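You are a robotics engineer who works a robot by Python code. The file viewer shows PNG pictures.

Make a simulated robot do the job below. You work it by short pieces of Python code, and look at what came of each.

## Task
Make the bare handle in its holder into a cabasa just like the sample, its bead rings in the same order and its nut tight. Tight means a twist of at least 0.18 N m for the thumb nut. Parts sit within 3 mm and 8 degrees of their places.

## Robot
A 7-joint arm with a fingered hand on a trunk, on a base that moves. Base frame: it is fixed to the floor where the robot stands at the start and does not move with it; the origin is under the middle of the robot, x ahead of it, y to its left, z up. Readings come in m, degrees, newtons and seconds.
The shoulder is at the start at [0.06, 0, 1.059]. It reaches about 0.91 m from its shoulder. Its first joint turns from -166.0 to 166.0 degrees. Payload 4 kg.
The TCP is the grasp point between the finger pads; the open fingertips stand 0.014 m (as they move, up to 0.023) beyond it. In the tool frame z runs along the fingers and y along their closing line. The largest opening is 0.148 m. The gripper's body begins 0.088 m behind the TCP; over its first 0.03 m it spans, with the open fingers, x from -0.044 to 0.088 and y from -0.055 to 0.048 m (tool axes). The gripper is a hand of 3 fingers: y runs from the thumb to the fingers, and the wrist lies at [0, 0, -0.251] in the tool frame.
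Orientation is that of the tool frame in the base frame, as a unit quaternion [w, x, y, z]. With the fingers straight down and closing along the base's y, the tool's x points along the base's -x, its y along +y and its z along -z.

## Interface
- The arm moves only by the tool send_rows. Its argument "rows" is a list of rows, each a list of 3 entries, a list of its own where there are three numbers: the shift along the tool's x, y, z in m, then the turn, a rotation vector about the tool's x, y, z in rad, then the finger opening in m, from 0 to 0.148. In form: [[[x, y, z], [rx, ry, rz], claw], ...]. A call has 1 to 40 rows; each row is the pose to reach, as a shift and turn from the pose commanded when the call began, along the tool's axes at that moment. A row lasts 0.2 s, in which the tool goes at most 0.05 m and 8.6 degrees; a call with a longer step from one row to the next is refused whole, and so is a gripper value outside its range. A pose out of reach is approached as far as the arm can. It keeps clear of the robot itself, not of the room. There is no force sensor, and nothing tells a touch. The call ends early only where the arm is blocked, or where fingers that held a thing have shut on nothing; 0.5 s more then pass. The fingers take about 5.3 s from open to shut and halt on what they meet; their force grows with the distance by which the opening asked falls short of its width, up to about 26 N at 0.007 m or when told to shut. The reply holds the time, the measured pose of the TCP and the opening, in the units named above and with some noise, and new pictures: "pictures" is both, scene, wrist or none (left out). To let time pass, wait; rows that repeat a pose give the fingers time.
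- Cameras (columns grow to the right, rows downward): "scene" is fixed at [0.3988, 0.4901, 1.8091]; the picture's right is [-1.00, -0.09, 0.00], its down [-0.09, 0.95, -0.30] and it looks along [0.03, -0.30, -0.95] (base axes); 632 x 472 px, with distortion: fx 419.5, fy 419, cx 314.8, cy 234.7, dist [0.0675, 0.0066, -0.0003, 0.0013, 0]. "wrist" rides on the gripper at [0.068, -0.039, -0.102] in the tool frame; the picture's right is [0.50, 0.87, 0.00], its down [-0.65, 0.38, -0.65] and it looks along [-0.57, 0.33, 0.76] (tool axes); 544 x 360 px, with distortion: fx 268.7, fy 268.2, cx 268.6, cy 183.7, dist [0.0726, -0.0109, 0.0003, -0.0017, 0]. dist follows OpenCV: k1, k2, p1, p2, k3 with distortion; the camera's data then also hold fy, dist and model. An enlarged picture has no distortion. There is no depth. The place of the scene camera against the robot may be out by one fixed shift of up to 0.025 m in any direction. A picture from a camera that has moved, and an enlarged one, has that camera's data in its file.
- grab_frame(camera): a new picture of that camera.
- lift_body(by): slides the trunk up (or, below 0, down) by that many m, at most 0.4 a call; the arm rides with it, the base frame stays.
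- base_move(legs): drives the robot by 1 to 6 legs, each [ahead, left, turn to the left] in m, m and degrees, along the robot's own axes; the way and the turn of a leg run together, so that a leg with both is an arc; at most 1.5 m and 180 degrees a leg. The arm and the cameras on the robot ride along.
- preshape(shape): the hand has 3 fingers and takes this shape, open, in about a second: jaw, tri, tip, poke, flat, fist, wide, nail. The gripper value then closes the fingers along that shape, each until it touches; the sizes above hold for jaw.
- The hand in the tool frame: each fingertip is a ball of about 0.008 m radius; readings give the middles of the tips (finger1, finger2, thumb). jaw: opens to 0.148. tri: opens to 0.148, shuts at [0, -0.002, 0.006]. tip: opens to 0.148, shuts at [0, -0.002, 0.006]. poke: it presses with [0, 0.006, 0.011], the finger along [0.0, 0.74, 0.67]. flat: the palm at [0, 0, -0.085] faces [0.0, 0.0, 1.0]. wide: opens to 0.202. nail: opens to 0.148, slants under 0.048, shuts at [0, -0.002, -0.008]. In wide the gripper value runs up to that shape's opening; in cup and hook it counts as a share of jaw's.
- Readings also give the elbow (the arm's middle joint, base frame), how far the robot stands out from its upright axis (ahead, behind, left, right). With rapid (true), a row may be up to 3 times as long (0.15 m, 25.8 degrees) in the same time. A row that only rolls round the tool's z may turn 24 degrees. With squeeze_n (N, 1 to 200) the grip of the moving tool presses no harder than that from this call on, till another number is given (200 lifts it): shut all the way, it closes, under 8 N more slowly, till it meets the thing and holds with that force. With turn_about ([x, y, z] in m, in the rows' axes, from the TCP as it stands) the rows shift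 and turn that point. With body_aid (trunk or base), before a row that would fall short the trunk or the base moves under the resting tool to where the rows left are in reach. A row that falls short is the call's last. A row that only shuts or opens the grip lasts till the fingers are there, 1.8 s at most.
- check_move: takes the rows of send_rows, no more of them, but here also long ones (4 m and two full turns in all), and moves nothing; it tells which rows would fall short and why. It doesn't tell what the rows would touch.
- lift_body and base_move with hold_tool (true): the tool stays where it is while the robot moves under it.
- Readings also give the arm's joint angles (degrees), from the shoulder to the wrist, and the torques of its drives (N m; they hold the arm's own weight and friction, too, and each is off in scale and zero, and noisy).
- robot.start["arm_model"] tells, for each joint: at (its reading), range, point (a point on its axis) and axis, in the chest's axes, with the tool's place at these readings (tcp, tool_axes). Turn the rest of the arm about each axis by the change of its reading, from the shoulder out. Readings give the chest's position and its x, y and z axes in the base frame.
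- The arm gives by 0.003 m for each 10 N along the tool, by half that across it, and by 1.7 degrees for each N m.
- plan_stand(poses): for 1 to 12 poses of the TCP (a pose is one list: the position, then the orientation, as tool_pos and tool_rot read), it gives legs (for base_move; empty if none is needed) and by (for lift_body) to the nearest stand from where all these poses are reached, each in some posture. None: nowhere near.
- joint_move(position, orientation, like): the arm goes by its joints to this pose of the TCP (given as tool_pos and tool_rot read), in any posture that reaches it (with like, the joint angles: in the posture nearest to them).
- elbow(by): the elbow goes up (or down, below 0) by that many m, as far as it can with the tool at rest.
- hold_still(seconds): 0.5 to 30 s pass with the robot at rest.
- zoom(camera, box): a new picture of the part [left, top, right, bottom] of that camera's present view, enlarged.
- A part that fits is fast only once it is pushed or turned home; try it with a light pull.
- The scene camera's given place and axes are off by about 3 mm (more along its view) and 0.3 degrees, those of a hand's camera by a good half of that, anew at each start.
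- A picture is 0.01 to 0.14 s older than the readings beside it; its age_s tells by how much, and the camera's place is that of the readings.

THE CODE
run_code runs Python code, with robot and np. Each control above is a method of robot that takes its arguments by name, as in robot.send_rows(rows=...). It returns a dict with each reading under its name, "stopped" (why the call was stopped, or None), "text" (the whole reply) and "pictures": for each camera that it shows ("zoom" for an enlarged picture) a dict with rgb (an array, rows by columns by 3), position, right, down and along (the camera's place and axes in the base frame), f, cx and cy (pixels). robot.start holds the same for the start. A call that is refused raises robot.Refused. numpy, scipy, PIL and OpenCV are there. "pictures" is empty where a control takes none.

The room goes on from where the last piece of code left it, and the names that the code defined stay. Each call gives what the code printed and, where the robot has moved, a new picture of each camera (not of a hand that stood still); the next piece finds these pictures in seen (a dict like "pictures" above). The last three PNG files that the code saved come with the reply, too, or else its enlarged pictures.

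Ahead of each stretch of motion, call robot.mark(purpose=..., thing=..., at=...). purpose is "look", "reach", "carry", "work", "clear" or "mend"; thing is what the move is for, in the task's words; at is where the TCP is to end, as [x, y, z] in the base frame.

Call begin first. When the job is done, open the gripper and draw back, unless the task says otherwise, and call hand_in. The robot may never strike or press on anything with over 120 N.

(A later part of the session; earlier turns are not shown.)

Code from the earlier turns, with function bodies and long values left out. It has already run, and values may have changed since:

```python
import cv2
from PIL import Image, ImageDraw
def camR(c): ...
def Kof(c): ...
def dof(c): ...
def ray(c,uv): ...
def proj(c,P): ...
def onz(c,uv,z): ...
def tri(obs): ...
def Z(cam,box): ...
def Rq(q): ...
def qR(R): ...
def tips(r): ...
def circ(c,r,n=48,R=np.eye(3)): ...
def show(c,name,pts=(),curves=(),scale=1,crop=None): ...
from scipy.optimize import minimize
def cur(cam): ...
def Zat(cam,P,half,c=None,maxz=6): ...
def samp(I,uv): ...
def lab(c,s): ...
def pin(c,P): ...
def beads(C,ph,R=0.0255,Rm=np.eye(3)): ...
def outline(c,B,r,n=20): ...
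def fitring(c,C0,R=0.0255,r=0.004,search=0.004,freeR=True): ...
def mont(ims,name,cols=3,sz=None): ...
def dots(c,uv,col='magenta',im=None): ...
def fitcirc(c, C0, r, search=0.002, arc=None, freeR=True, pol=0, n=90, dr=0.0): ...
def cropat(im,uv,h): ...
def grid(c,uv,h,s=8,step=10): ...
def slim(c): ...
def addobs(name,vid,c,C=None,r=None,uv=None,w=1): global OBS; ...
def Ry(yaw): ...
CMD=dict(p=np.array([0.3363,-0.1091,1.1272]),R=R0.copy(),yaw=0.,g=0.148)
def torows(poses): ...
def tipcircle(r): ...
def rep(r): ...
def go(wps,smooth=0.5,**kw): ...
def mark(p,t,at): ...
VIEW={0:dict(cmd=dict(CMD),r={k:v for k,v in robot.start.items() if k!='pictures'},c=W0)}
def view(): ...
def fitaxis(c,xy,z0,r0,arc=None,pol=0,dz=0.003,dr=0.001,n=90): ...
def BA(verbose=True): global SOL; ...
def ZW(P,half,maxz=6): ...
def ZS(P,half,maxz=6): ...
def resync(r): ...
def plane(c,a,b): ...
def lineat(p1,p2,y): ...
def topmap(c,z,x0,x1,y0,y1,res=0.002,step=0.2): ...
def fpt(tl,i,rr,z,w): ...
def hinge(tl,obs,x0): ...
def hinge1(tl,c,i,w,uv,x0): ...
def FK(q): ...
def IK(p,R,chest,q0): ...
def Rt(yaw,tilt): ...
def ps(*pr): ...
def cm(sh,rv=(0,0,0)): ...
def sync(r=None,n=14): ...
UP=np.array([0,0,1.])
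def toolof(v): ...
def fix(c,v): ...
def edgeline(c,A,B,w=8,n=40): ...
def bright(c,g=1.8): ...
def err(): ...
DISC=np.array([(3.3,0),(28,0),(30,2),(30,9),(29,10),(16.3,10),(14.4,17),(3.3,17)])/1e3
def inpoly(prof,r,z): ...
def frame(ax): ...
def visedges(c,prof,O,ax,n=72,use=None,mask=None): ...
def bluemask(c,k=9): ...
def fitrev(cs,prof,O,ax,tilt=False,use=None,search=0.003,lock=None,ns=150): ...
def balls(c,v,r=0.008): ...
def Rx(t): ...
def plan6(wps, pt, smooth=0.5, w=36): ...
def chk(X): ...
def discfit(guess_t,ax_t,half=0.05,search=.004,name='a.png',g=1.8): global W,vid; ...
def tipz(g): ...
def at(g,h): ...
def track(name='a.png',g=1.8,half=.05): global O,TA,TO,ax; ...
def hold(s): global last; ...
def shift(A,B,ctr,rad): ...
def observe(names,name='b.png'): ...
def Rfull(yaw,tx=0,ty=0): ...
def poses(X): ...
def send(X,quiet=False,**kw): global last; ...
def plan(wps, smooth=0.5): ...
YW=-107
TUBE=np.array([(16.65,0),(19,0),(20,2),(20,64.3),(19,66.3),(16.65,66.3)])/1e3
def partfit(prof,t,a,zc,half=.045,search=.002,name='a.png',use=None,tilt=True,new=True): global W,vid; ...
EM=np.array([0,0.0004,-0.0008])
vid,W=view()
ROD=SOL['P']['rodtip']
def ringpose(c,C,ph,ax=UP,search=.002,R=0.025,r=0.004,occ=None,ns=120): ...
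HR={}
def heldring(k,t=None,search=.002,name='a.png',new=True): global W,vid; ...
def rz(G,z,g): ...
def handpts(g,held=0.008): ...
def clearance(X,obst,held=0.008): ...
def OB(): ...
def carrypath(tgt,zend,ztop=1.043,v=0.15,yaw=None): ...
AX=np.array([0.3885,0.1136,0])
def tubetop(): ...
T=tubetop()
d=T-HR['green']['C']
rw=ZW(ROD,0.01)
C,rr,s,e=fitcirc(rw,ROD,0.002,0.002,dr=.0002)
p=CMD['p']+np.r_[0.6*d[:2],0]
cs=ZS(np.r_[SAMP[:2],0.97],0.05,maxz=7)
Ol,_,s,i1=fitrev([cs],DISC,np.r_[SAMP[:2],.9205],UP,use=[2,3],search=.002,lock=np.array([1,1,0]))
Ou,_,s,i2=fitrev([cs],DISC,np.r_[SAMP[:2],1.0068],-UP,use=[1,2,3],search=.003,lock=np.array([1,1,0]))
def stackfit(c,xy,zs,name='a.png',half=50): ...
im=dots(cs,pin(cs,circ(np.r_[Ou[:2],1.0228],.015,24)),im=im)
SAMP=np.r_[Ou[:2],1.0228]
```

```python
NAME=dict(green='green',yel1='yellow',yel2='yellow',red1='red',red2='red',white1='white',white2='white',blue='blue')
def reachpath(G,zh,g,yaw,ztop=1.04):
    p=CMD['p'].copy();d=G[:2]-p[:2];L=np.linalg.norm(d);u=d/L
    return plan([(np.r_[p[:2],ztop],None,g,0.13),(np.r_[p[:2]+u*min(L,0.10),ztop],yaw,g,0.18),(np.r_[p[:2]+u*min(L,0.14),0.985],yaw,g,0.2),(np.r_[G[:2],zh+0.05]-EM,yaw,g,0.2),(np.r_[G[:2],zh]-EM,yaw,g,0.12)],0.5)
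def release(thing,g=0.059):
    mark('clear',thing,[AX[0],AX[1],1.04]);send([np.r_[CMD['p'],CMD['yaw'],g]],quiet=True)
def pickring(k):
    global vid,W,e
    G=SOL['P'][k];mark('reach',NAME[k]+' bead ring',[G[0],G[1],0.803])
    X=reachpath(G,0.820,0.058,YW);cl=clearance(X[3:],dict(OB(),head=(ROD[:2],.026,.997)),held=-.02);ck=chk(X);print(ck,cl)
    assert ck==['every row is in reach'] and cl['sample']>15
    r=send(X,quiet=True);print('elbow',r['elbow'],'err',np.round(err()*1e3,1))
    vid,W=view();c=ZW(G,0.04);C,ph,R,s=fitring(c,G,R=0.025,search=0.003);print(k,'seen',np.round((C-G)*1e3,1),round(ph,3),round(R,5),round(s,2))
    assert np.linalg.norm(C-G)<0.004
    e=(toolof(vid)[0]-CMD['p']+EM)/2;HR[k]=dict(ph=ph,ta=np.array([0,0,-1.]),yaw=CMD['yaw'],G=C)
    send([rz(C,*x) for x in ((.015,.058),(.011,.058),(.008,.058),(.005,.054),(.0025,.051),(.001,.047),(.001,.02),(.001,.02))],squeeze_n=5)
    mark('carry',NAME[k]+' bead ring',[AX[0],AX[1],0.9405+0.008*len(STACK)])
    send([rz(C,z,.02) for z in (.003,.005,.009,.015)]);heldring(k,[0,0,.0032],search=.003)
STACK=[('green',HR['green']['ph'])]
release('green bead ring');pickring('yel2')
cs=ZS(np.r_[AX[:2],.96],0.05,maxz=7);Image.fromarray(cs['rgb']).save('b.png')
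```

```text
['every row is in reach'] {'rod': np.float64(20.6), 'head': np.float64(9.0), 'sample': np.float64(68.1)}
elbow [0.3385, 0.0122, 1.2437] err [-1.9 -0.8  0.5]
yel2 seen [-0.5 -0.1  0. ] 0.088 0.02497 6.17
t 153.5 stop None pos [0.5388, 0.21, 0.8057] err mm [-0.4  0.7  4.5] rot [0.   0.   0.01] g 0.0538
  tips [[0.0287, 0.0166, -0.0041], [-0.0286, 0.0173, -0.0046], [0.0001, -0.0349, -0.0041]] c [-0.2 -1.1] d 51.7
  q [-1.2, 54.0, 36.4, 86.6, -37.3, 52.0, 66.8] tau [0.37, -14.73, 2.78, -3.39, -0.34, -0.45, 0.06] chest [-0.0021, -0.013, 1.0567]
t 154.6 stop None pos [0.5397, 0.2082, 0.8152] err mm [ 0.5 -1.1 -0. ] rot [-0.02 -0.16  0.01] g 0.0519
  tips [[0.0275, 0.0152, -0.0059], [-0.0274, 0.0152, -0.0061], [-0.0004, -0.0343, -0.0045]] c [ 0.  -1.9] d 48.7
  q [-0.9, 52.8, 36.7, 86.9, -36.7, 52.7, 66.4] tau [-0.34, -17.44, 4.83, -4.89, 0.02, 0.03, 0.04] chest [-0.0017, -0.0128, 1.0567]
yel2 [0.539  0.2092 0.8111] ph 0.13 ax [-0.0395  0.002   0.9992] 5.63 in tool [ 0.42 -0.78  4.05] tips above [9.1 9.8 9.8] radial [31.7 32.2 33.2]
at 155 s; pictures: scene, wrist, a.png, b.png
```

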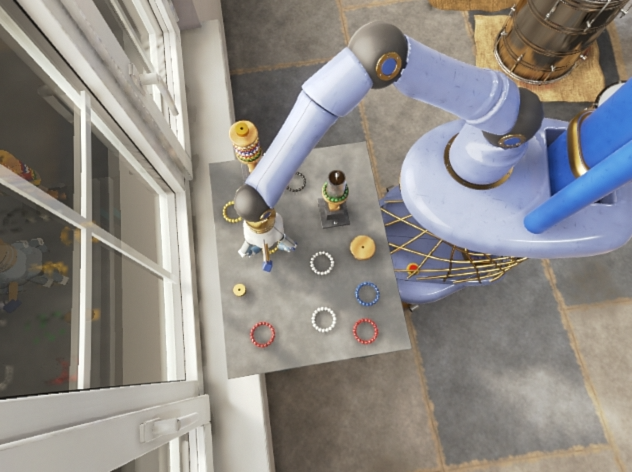

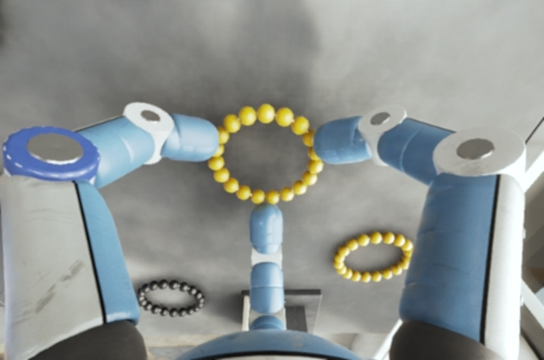

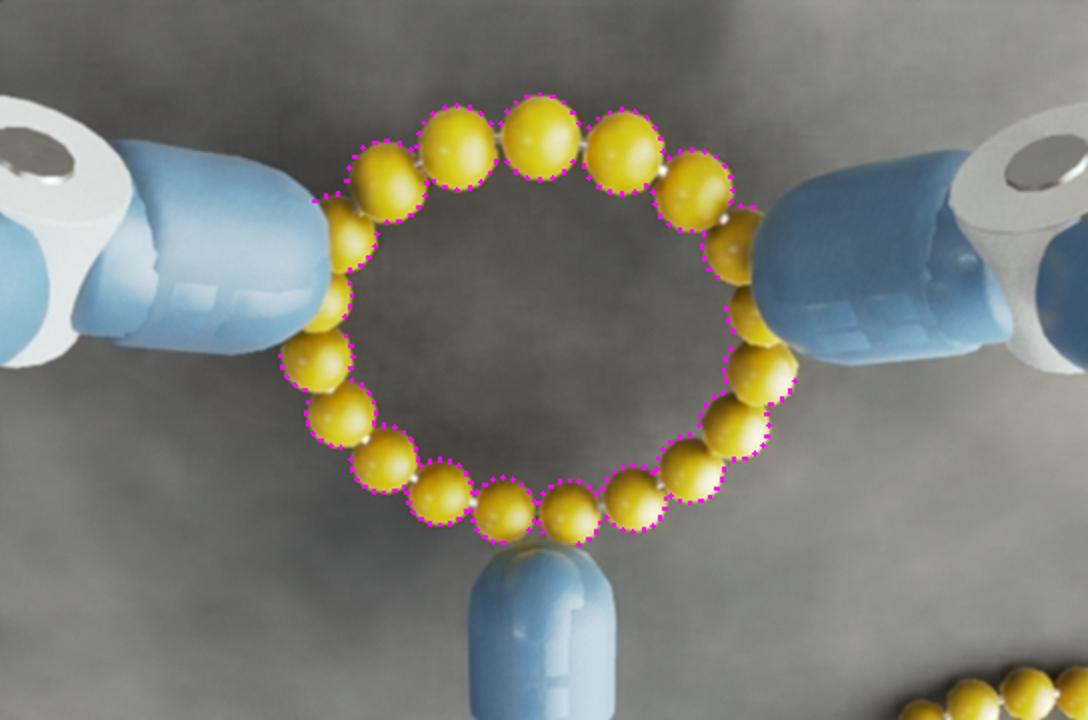

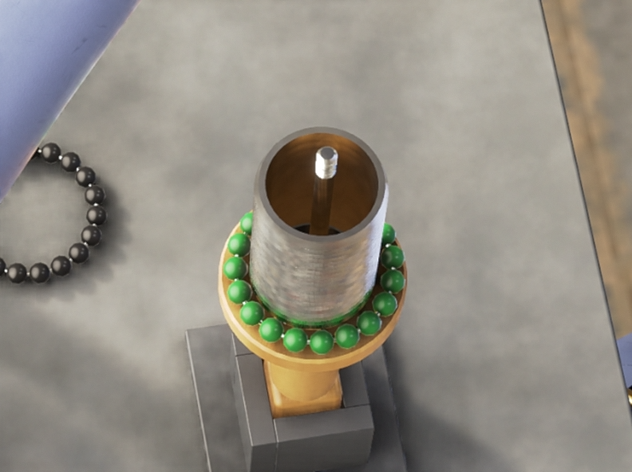

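```python
PITCH=2*np.pi/19
def stackcheck(name='b.png'):
    cs=ZS(np.r_[AX[:2],.965],0.05,maxz=7);o=stackfit(cs,AX,[(k[0],0.9345+0.008*i) for i,(k,_) in enumerate(STACK)],name,half=75);print([(a,float(b),float(c),d) for a,b,c,d in o]);return o
def placering(k):
    h=HR[k];assert 0.0015<h['t'][2]<0.0049 and np.hypot(*h['ta'][:2])<0.07
    o=stackcheck();dph=(o[-1][2]+PITCH/2-h['ph']+PITCH/2)%PITCH-PITCH/2;yaw=CMD['yaw']+np.degrees(dph)
    X=carrypath(AX-EM+[0.0005,0,0]-Ry(yaw)@h['t'],1.010,yaw=yaw);ck=chk(X);cl=clearance(X,OB());print(round(yaw,1),ck,cl)
    assert ck==['every row is in reach'] and cl['sample']>15 and cl['rod']>6 and cl['head']>3
    send(X,quiet=True);t0=h['t'];C=heldring(k,name='c.png');assert np.linalg.norm(HR[k]['t']-t0)<0.002
    d=tubetop()-C;print('offset',d*1e3);assert np.linalg.norm(d[:2])<0.0045
    p=CMD['p']+np.r_[0.6*d[:2],0]
    go([(np.r_[p[:2],1.005],yaw,None,0.02),(np.r_[p[:2],max(0.996,0.9405+0.008*len(STACK))],yaw,None,0.03),(np.r_[p[:2],0.9405+0.008*len(STACK)],yaw,None,0.06)],smooth=0.3)
    heldring(k);STACK.append((k,HR[k]['ph']))
placering('yel2')
```

```text
[('g', 0.9358, 0.075, 0.78)]
-100.7 ['every row is in reach'] {'rod': np.float64(12.9), 'head': np.float64(4.0), 'sample': np.float64(66.4)}
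yel2 [0.3895 0.1122 1.005 ] ph 0.254 ax [-0.016   0.0004  0.9999] 5.53 in tool [ 0.71 -0.1   3.82] tips above [9.4 9.6 8.9] radial [30.9 32.5 32.7]
tube top [0.3888 0.113  0.9968] 0.01674 6.28
offset [-0.6912  0.7849 -8.155 ]
t 160.7 stop None pos [0.3882, 0.1132, 0.948] err mm [-1.1  0.1 -0.5] rot [ 0.16 -0.02  0.12] g 0.0515
  tips [[0.0275, 0.0152, -0.0059], [-0.0277, 0.0156, -0.006], [0.0, -0.0334, -0.0058]] c [-0.2 -1.2] d 48.4
  q [29.0, 14.4, 55.5, 122.6, -15.5, 50.1, 46.3] tau [-0.19, -7.14, 2.05, -5.04, -0.08, -0.13, 0.05] chest [-0.0027, -0.0127, 1.0578]
yel2 [0.3886 0.114  0.9436] ph 0.267 ax [-0.0293  0.0084  0.9995] 3.65 in tool [0.76 0.18 4.11] tips above [ 9.7  9.5 10.9] radial [30.8 32.6 33.3]
at 161 s; pictures: scene, wrist, b.png, c.png, a.png
```

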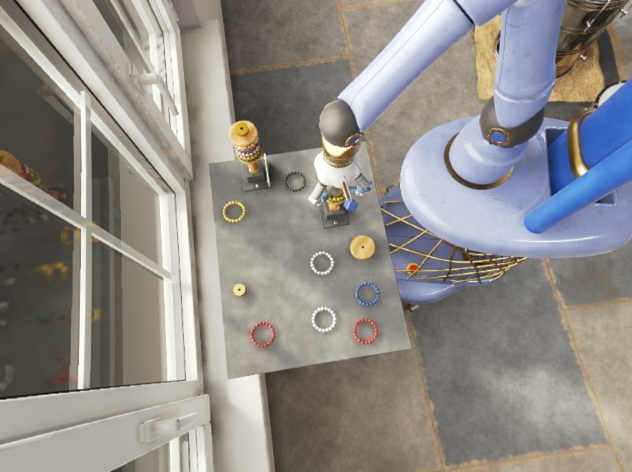

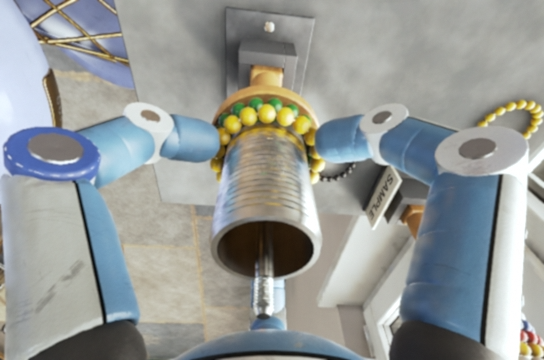

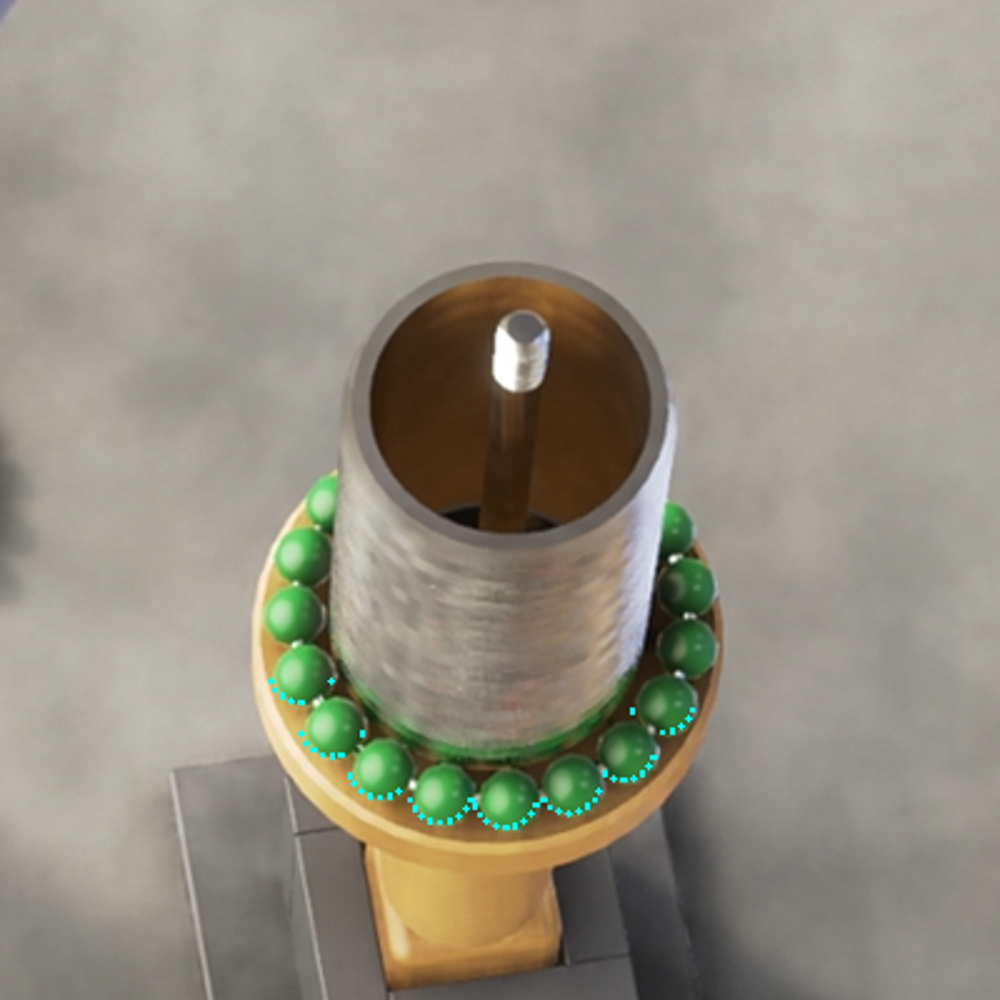

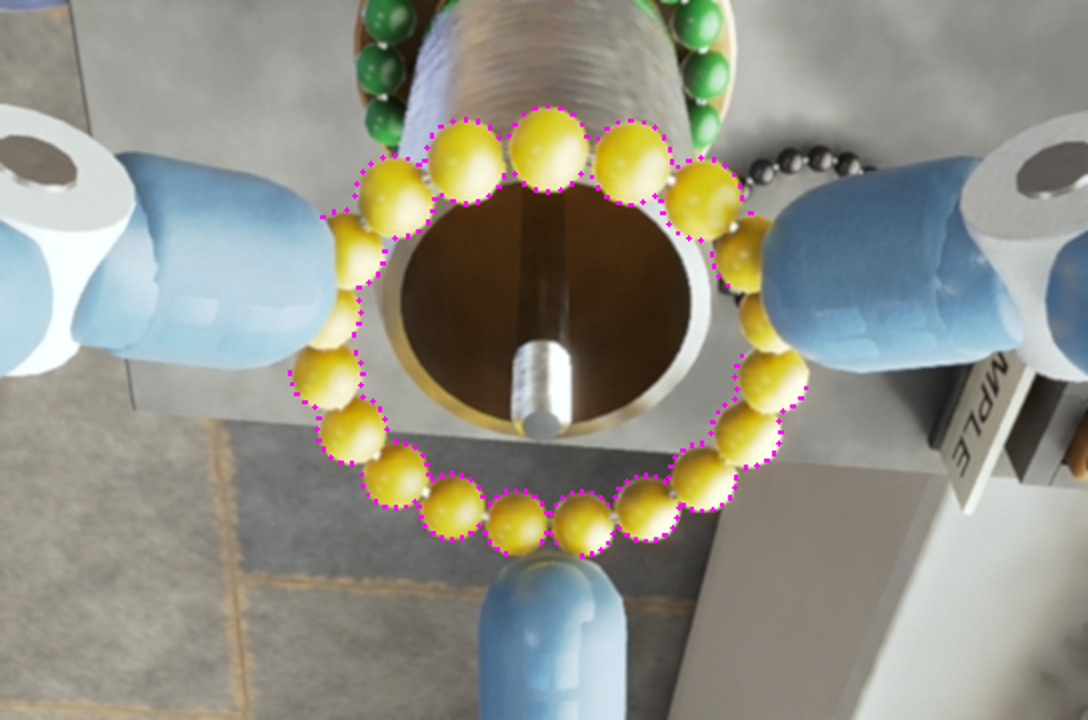

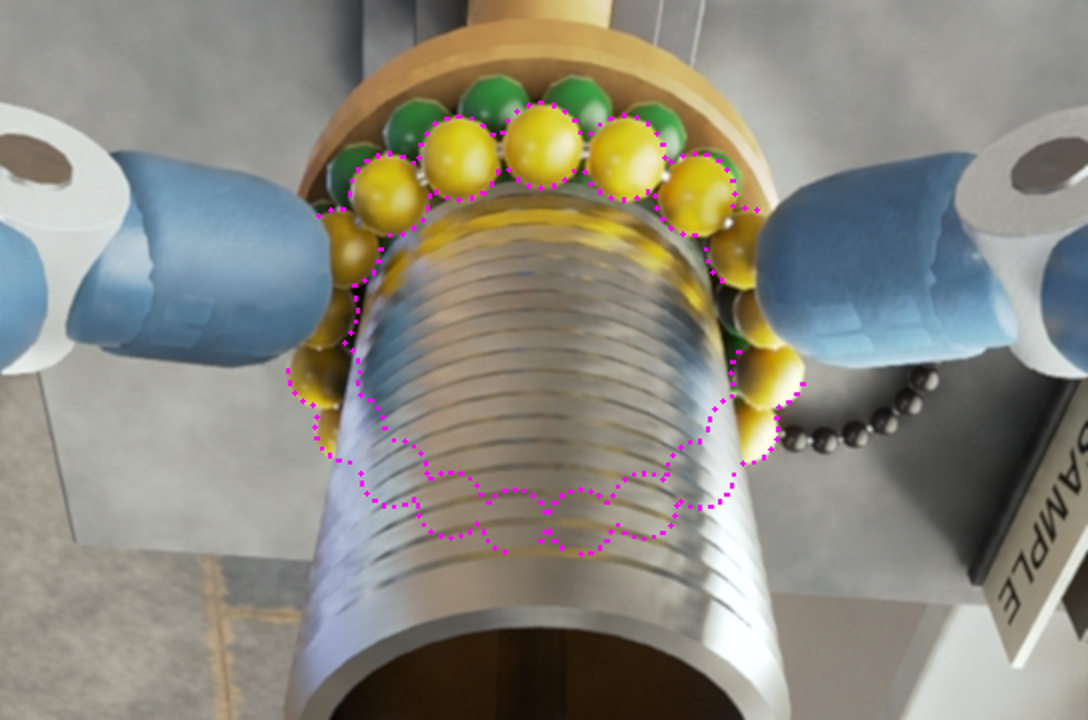

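```python
release('yellow bead ring');vid,W=view();c=ZW(np.r_[AX[:2],.94],0.04)
print([(a,float(b),float(c_),d) for a,b,c_,d in stackfit(c,AX,[(k[0],0.9345+0.008*i) for i,(k,_) in enumerate(STACK)],'c.png',half=40)])
pickring('red1');stackcheck();
```

```text
[('g', 0.9355, 0.12, 0.4), ('y', 0.9415, 0.255, 0.59)]
['every row is in reach'] {'rod': np.float64(13.0), 'head': np.float64(14.0), 'sample': np.float64(142.9)}
elbow [0.2754, 0.141, 1.2672] err [ 0.4 -0.5 -2. ]
red1 seen [0.2 0.3 0. ] 0.036 0.02486 4.61
t 167.9 stop None pos [0.2955, 0.4029, 0.8054] err mm [0.9 0.6 3. ] rot [0.09 0.07 0.33] g 0.054
  tips [[0.0288, 0.0156, -0.004], [-0.0287, 0.0166, -0.0043], [0.0001, -0.0352, -0.003]] c [-0.3 -1.5] d 51.4
  q [-31.3, 48.7, 39.8, 100.6, -41.5, 46.3, 108.2] tau [0.74, -12.12, 2.68, -3.28, -0.4, -0.38, 0.03] chest [-0.0024, -0.0137, 1.0567]
t 169.1 stop None pos [0.2938, 0.4012, 0.8154] err mm [-0.8 -1.1 -1. ] rot [ 0.04 -0.25  0.17] g 0.053
  tips [[0.0268, 0.0158, -0.005], [-0.028, 0.0149, -0.0042], [-0.0007, -0.0335, -0.005]] c [-0.3 -1.4] d 48.2
  q [-30.2, 48.0, 41.5, 100.8, -41.9, 47.7, 108.7] tau [-0.46, -15.04, 4.58, -4.58, -0.06, -0.05, 0.02] chest [-0.0012, -0.0131, 1.059]
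red1 [0.2939 0.4017 0.8105] ph -0.038 ax [-0.0267  0.0111  0.9996] 4.69 in tool [ 0.27 -0.41  4.92] tips above [ 9.7  8.5 10.8] radial [31.2 32.3 32.8]
[('g', 0.9358, 0.075, 0.46), ('y', 0.9408, 0.24, 0.36)]
at 169 s; pictures: scene, wrist, c.png, a.png, b.png
```

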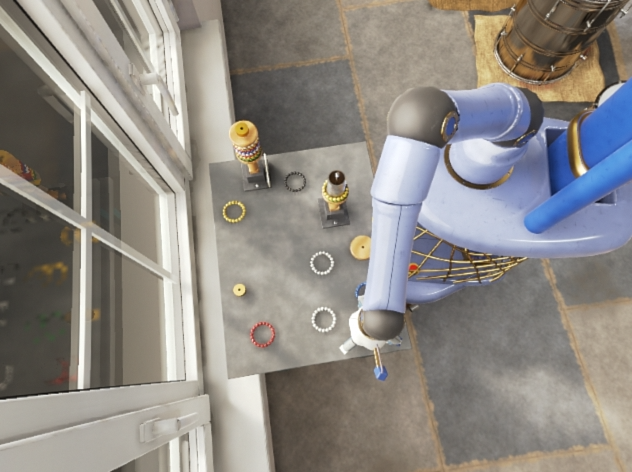

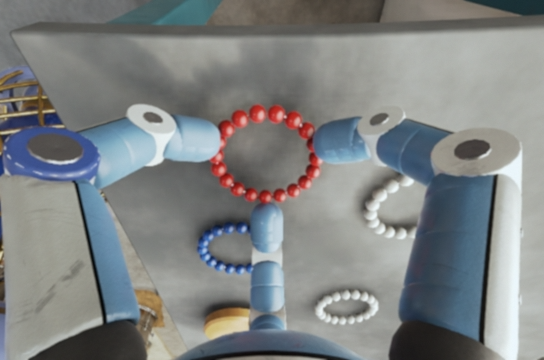

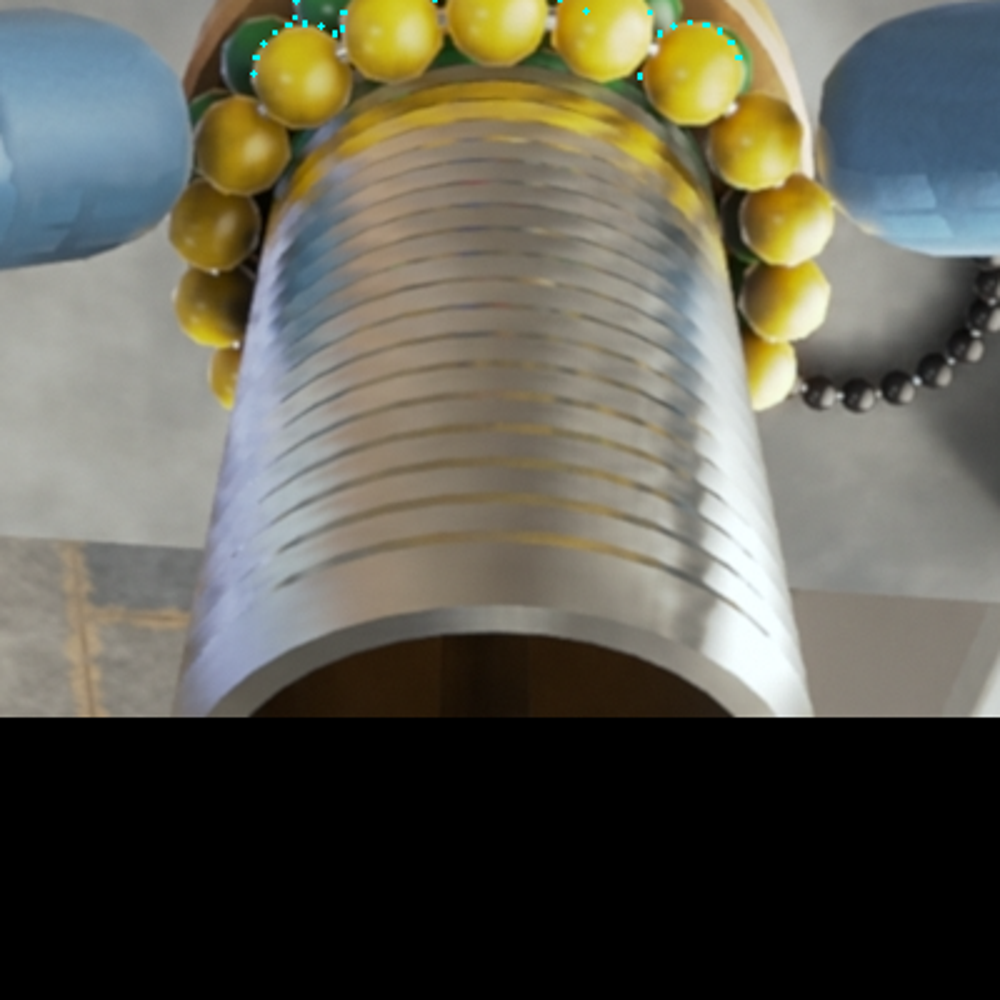

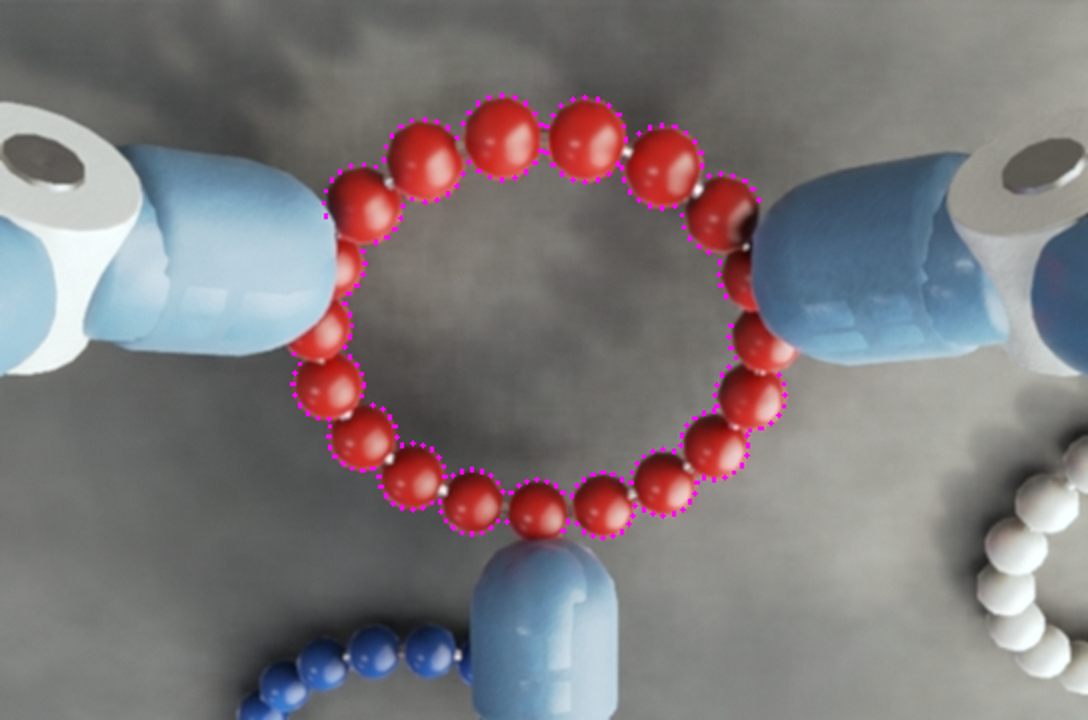

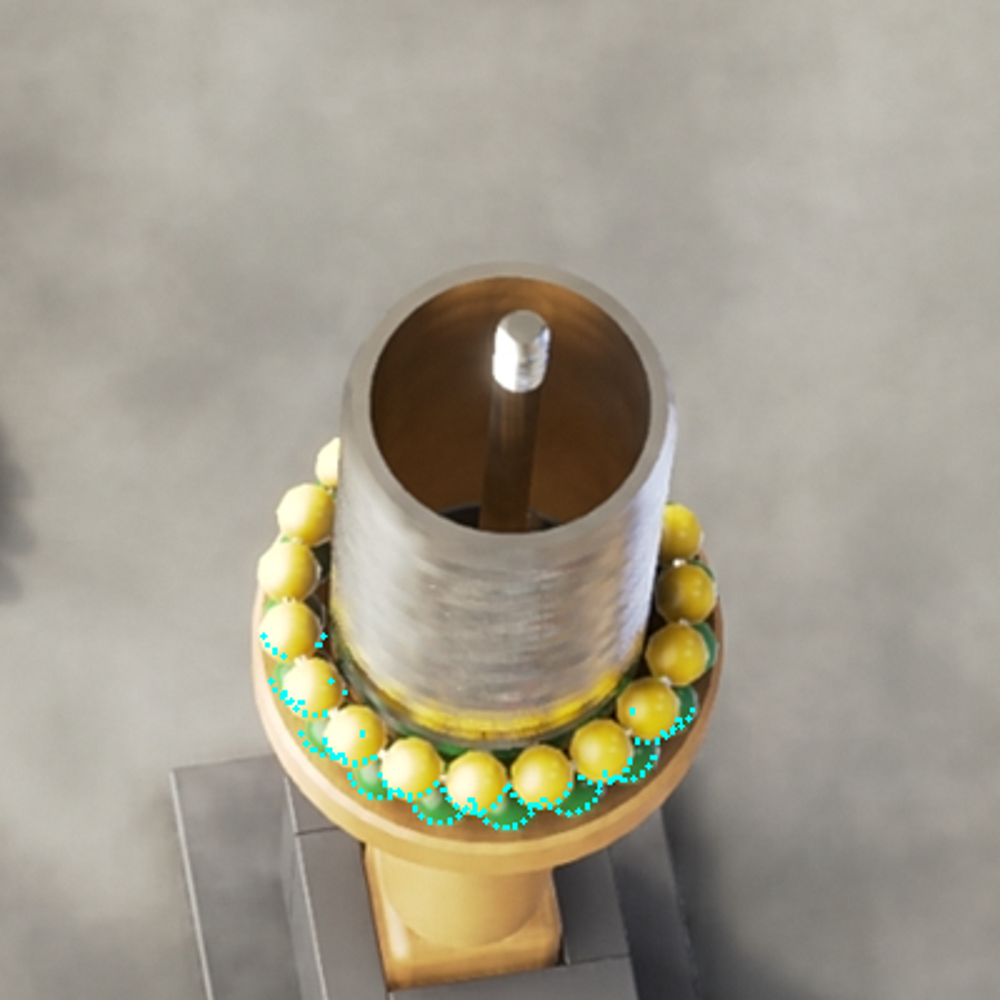

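```python
def stackring(cs,C,ph,search=.002,ns=100,tilt=False):
    C=np.array(C,float);rng=np.random.default_rng(0)
    def geo(p): return beads(C+p[:3]/1e3,ph+p[3]/25,.025,cv2.Rodrigues(np.r_[p[4:6],0]/25)[0] if tilt else np.eye(3))
    def okof(c,p):
        uv,nn,ok=outline(c,geo(p),.004);hull=cv2.convexHull(pin(c,np.r_[circ(np.r_[AX[:2],C[2]+.006],.0215),circ(np.r_[AX[:2],.997],.0215)]).astype(np.float32))
        ok&=np.array([[cv2.pointPolygonTest(hull,(float(u),float(v)),False)<0 for u,v in b] for b in uv]);H,Wd=c['rgb'].shape[:2]
        return ok&(uv[...,1]>3)&(uv[...,1]<H-3)
    def sc(p,Is,ss,oks):
        t=0
        for c,I,s,ok in zip(cs,Is,ss,oks):
            uv,nn,_=outline(c,geo(p),.004);t-=np.sqrt(np.linalg.norm(samp(I,uv[ok]+s*nn[ok])-samp(I,uv[ok]-s*nn[ok]),axis=1)).mean()
        return t
    k=6 if tilt else 4;best=np.zeros(k)
    for it,sm in enumerate((.0007,.0003,0)):
        ss=[max(.9,sm*c['f']/np.linalg.norm(C-c['position'])) for c in cs];Is=[lab(c,s) for c,s in zip(cs,ss)];oks=[okof(c,best) for c in cs];st=[best]
        if it==0: st=sorted(list(rng.uniform(-1,1,(ns,k))*search*1e3)+st,key=lambda p:sc(p,Is,ss,oks))[:3]
        m=min((minimize(sc,p,args=(Is,ss,oks),method='Nelder-Mead',options=dict(initial_simplex=np.r_[[p],p+.6*np.eye(k)],xatol=.01,fatol=1e-4)) for p in st),key=lambda m:m.fun);best=m.x
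    return C+best[:3]/1e3,round(ph+best[3]/25,3),round(-m.fun,2),[dots(c,outline(c,geo(best),.004)[0][okof(c,best)]) for c in cs]
cs=ZS(np.r_[AX[:2],.965],0.05,maxz=7)
print(stackring([c],np.r_[AX[:2],.942],.25)[:3]);C,ph,s,ims=stackring([c,cs],np.r_[AX[:2],.942],.25);print(C,ph,s);mont(ims,'a.png',2)
print(fitrev([c],DISC,np.r_[AX[:2],.921],UP,use=[2,3,4],search=.002)[:3])
```

```text
(array([0.3885, 0.114 , 0.9421]), np.float64(0.266), np.float64(4.98))
[0.3889 0.1137 0.941 ] 0.267 9.4
(array([0.3875, 0.114 , 0.9224]), array([0., 0., 1.]), np.float64(2.92))
at 169 s; pictures: a.png
```

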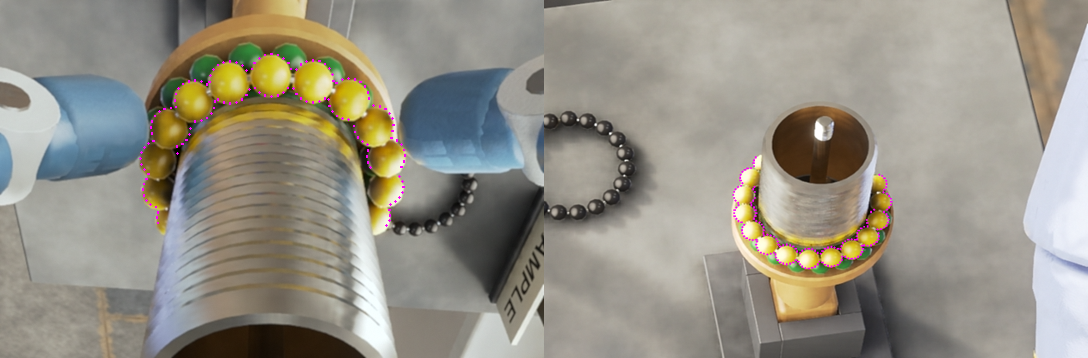

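```python
def placering(k,stag=0.5):
    h=HR[k];assert 0.0015<h['t'][2]<0.0053 and np.hypot(*h['ta'][:2])<0.07
    dph=(STACK[-1][1]+PITCH*stag-h['ph']+PITCH/2)%PITCH-PITCH/2;yaw=CMD['yaw']+np.degrees(dph)
    X=carrypath(AX-EM+[0.0003,0,0]-Ry(yaw)@h['t'],1.010,yaw=yaw);ck=chk(X);cl=clearance(X,OB());print(round(yaw,1),ck,cl)
    assert ck==['every row is in reach'] and cl['sample']>15 and cl['rod']>6 and cl['head']>3
    send(X,quiet=True);t0=h['t'];C=heldring(k,name=None);assert np.linalg.norm(HR[k]['t']-t0)<0.002
    d=tubetop()-C;print('offset',d*1e3);assert np.linalg.norm(d[:2])<0.0045
    p=CMD['p']+np.r_[0.6*d[:2],0];ph=HR[k]['ph'];z=0.9368+HR[k]['t'][2]+0.008*len(STACK)
    go([(np.r_[p[:2],1.005],yaw,None,0.02),(np.r_[p[:2],max(0.996,z)],yaw,None,0.03),(np.r_[p[:2],z],yaw,None,0.06)],smooth=0.3)
    STACK.append((k,ph))
def topring(dz=0):
    global vid,W
    vid,W=view();z=0.9345+0.008*(len(STACK)-1)+dz;c=ZW(np.r_[AX[:2],z],0.04);C,ph,s,ims=stackring([c],np.r_[AX[:2],z],STACK[-1][1]);p,R=toolof(vid)
    print('top ring',C,ph,s,'nominal z',round(z-dz,4),'in tool',np.round(R.T@(C-p)*1e3,2));return c,C,ims[0]
placering('red1');c1,C1,i1=topring(.002)
release('red bead ring');c2,C2,i2=topring()
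rw=ZW(ROD,0.008);C,rr,s,e=fitcirc(rw,ROD,0.002,0.002,dr=.0002);print('rod',C,rr,s);i3=dots(rw,e)
ct=ZW(np.r_[AX[:2],.9968],0.025);O,_,s,i4=fitrev([ct],TUBE,np.r_[AX[:2],.9305],UP,use=[4,5],search=.002);print('tube',O+.0663*UP,s)
mont([i1,i2,i3,i4[0]],'a.png',2)
```

```text
-99.0 ['every row is in reach'] {'rod': np.float64(12.8), 'head': np.float64(4.0), 'sample': np.float64(139.0)}
red1 [0.389  0.1132 1.0046] ph 0.098 ax [-0.0085  0.0063  0.9999] 4.94 in tool [0.3  0.07 4.95] tips above [10.1  9.6 10.3] radial [31.6 32.8 33.5]
tube top [0.389  0.1138 0.9968] 0.01681 5.86
offset [-0.079   0.6177 -7.8423]
t 175.4 stop None pos [0.3891, 0.1143, 0.9567] err mm [-0.   1.1 -1. ] rot [ 0.   0.  -0.1] g 0.0522
  tips [[0.0273, 0.0157, -0.0062], [-0.0283, 0.0159, -0.005], [-0.0007, -0.0335, -0.005]] c [-0.6 -1. ] d 49.0
  q [35.0, 15.2, 62.6, 122.1, -17.2, 52.1, 46.6] tau [0.62, -7.23, 2.54, -5.13, 0.02, -0.06, -0.04] chest [-0.0001, -0.0122, 1.059]
top ring [0.3892 0.1137 0.9512] 0.09 3.7 nominal z 0.9505 in tool [-0.17  0.38  5.79]
top ring [0.3894 0.1137 0.9502] 0.09 4.2 nominal z 0.9505 in tool [-0.01  0.62  7.17]
rod [0.3891 0.1133 1.0191] 0.002013245368318925 5.531135082244873
tube [0.3893 0.1139 0.9981] 4.08
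at 177 s; pictures: scene, wrist, a.png
```

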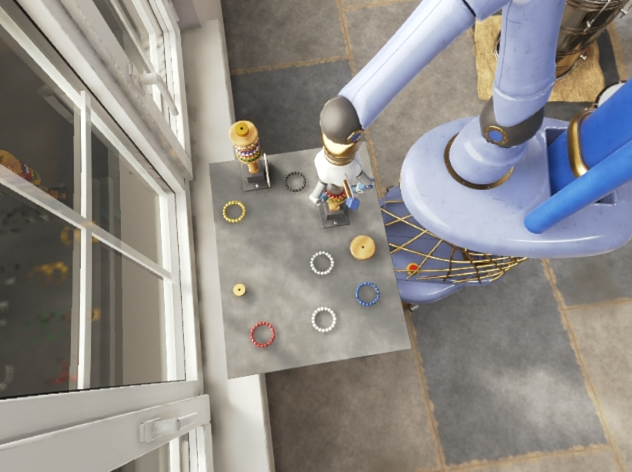

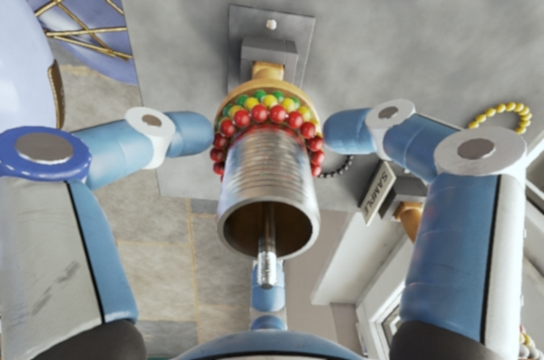

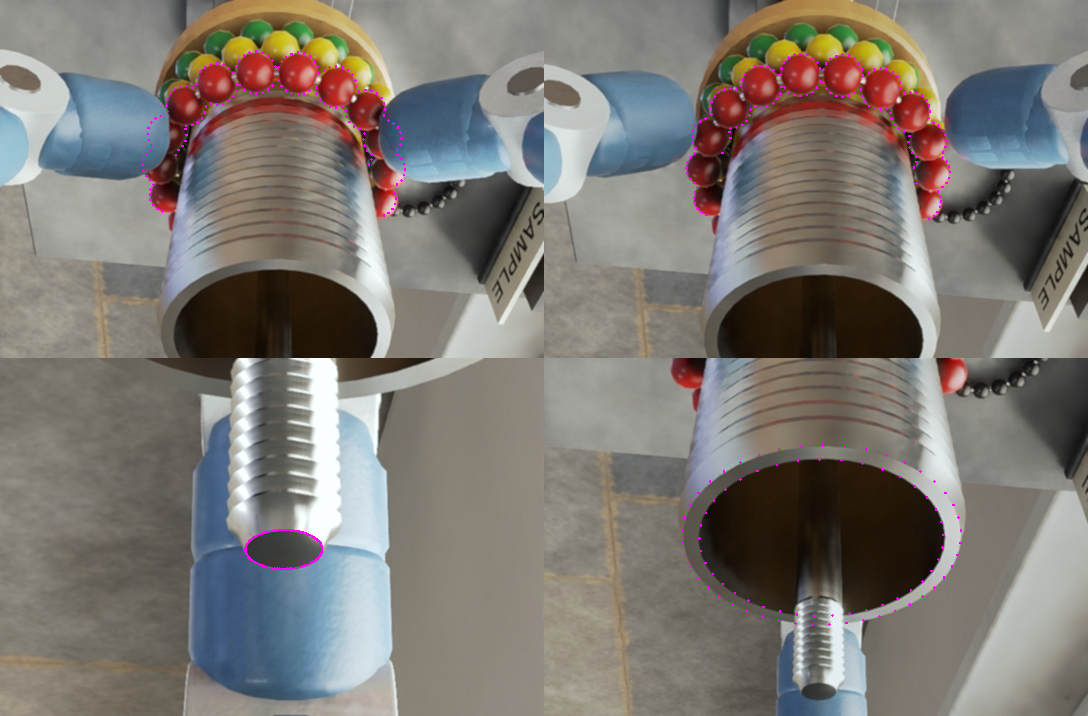

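```python
VIEW[vid].update(sc=1.5,sr=.3);addobs('rodtip',vid,rw,C)
pickring('white1')
```

```text
['every row is in reach'] {'rod': np.float64(17.9), 'head': np.float64(17.9), 'sample': np.float64(142.1)}
elbow [0.3018, 0.0293, 1.287] err [-1.5  0.2 -1.2]
white1 seen [-0.2 -0.3  0. ] 0.005 0.02503 6.37
t 182.1 stop None pos [0.4053, 0.249, 0.8044] err mm [-0.9 -0.6  2.6] rot [-0.07  0.09  0.17] g 0.0531
  tips [[0.0289, 0.016, -0.0048], [-0.0285, 0.0161, -0.0052], [-0.0002, -0.0355, -0.0048]] c [ 0.2 -1.7] d 51.5
  q [-5.2, 44.7, 40.8, 110.4, -43.4, 41.9, 88.8] tau [0.16, -12.31, 2.26, -3.16, -0.54, -0.36, 0.06] chest [-0.0028, -0.0134, 1.0585]
t 183.4 stop None pos [0.4069, 0.2491, 0.8145] err mm [ 0.7 -0.5 -1.3] rot [-0.16  0.02  0.17] g 0.0512
  tips [[0.0281, 0.0153, -0.0066], [-0.0266, 0.0167, -0.0064], [-0.0003, -0.0333, -0.0053]] c [ 0.3 -1.1] d 48.5
  q [-3.7, 43.6, 42.8, 110.6, -43.4, 43.4, 88.9] tau [-0.1, -13.44, 3.89, -4.06, -0.06, -0.02, 0.03] chest [-0.0021, -0.0133, 1.0585]
white1 [0.4064 0.2504 0.8109] ph 0.128 ax [-0.036   0.0193  0.9992] 5.47 in tool [ 0.95 -0.51  3.61] tips above [ 9.8  9.2 10.2] radial [31.6 32.7 32.4]
at 183 s; pictures: scene, wrist, a.png
```

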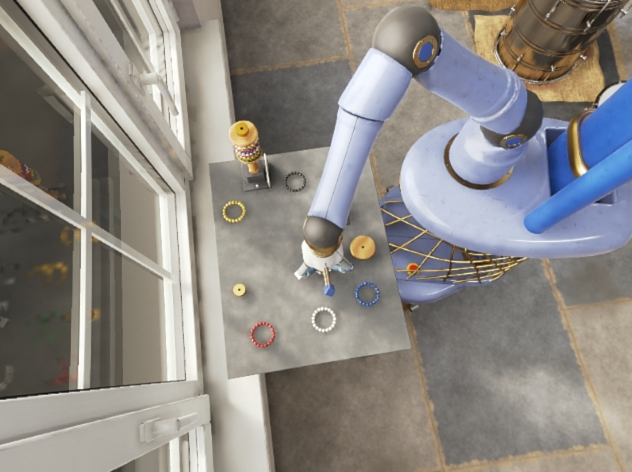

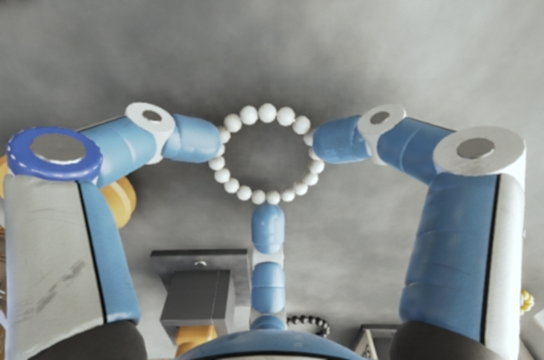

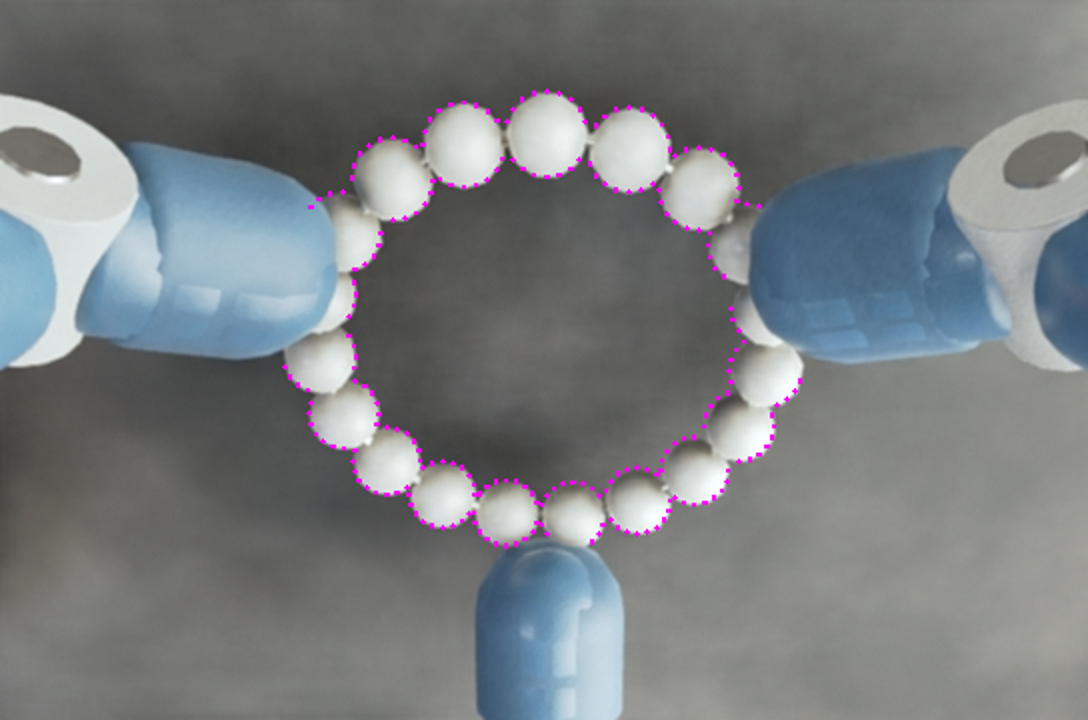

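```python
placering('white1');release('white bead ring');c2,C2,i2=topring();i2.save('c.png')
assert abs(C2[2]-(0.9345+0.008*(len(STACK)-1)))<0.003
pickring('blue');stackcheck();
```

```text
-99.2 ['every row is in reach'] {'rod': np.float64(12.7), 'head': np.float64(4.0), 'sample': np.float64(139.2)}
white1 [0.3892 0.1124 1.0058] ph 0.284 ax [-0.0022  0.0131  0.9999] 5.13 in tool [1.16 0.47 3.5 ] tips above [10.2  8.9  9.4] radial [31.2 32.3 32. ]
tube top [0.3884 0.1133 0.9968] 0.01681 6.76
offset [-0.8126  0.9126 -9.012 ]
t 189.1 stop None pos [0.3888, 0.1136, 0.9639] err mm [ 0.1  0.9 -0.4] rot [ 0.    0.   -0.26] g 0.0509
  tips [[0.0279, 0.0167, -0.0064], [-0.0277, 0.0154, -0.0059], [-0.0001, -0.0316, -0.0058]] c [0.5 0.3] d 47.9
  q [38.2, 15.6, 66.2, 121.3, -17.7, 53.6, 47.4] tau [0.55, -6.87, 2.46, -5.39, -0.02, -0.14, -0.02] chest [-0.0014, -0.0132, 1.0574]
top ring [0.3896 0.1141 0.9589] 0.286 5.01 nominal z 0.9585 in tool [0.89 0.63 5.12]
['every row is in reach'] {'rod': np.float64(13.1), 'head': np.float64(23.1), 'sample': np.float64(148.1)}
elbow [0.2742, 0.0835, 1.2978] err [0.6 1.1 0.7]
blue seen [ 1.  -1.2  0. ] -0.013 0.0253 4.15
t 195.5 stop None pos [0.294, 0.3143, 0.8032] err mm [-0.5  0.4  2.2] rot [ 0.25  0.04 -0.25] g 0.0532
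  tips [[0.0291, 0.0174, -0.0047], [-0.029, 0.0161, -0.0054], [0.0003, -0.0345, -0.0048]] c [ 0.4 -0.6] d 51.7
  q [-19.2, 41.7, 42.7, 117.9, -46.0, 38.3, 110.1] tau [0.8, -11.13, 1.43, -2.46, -0.47, 0.32, 0.05] chest [-0.0019, -0.0132, 1.0581]
t 196.8 stop None pos [0.2946, 0.3127, 0.816] err mm [ 0.1 -1.2  1. ] rot [ 0.16 -0.02 -0.25] g 0.0519
  tips [[0.0275, 0.0162, -0.0056], [-0.0281, 0.0158, -0.0064], [0.0003, -0.0334, -0.0048]] c [-0.2 -0.9] d 49.0
  q [-18.2, 40.0, 43.9, 118.1, -44.5, 39.5, 108.9] tau [0.35, -13.19, 4.17, -3.53, -0.04, 0.04, 0.02] chest [-0.0014, -0.0129, 1.058]
blue [0.2943 0.3134 0.8124] ph -0.07 ax [-0.0209  0.0118  0.9997] 4.28 in tool [ 0.78 -0.54  3.63] tips above [9.  9.4 9.2] radial [31.6 33.4 32.7]
[('g', 0.9358, 0.075, 0.46), ('y', 0.9405, 0.24, 0.38), ('r', 0.9512, 0.09, 0.54), ('w', 0.958, 0.255, 0.46)]
at 197 s; pictures: scene, wrist, c.png, a.png, b.png
```

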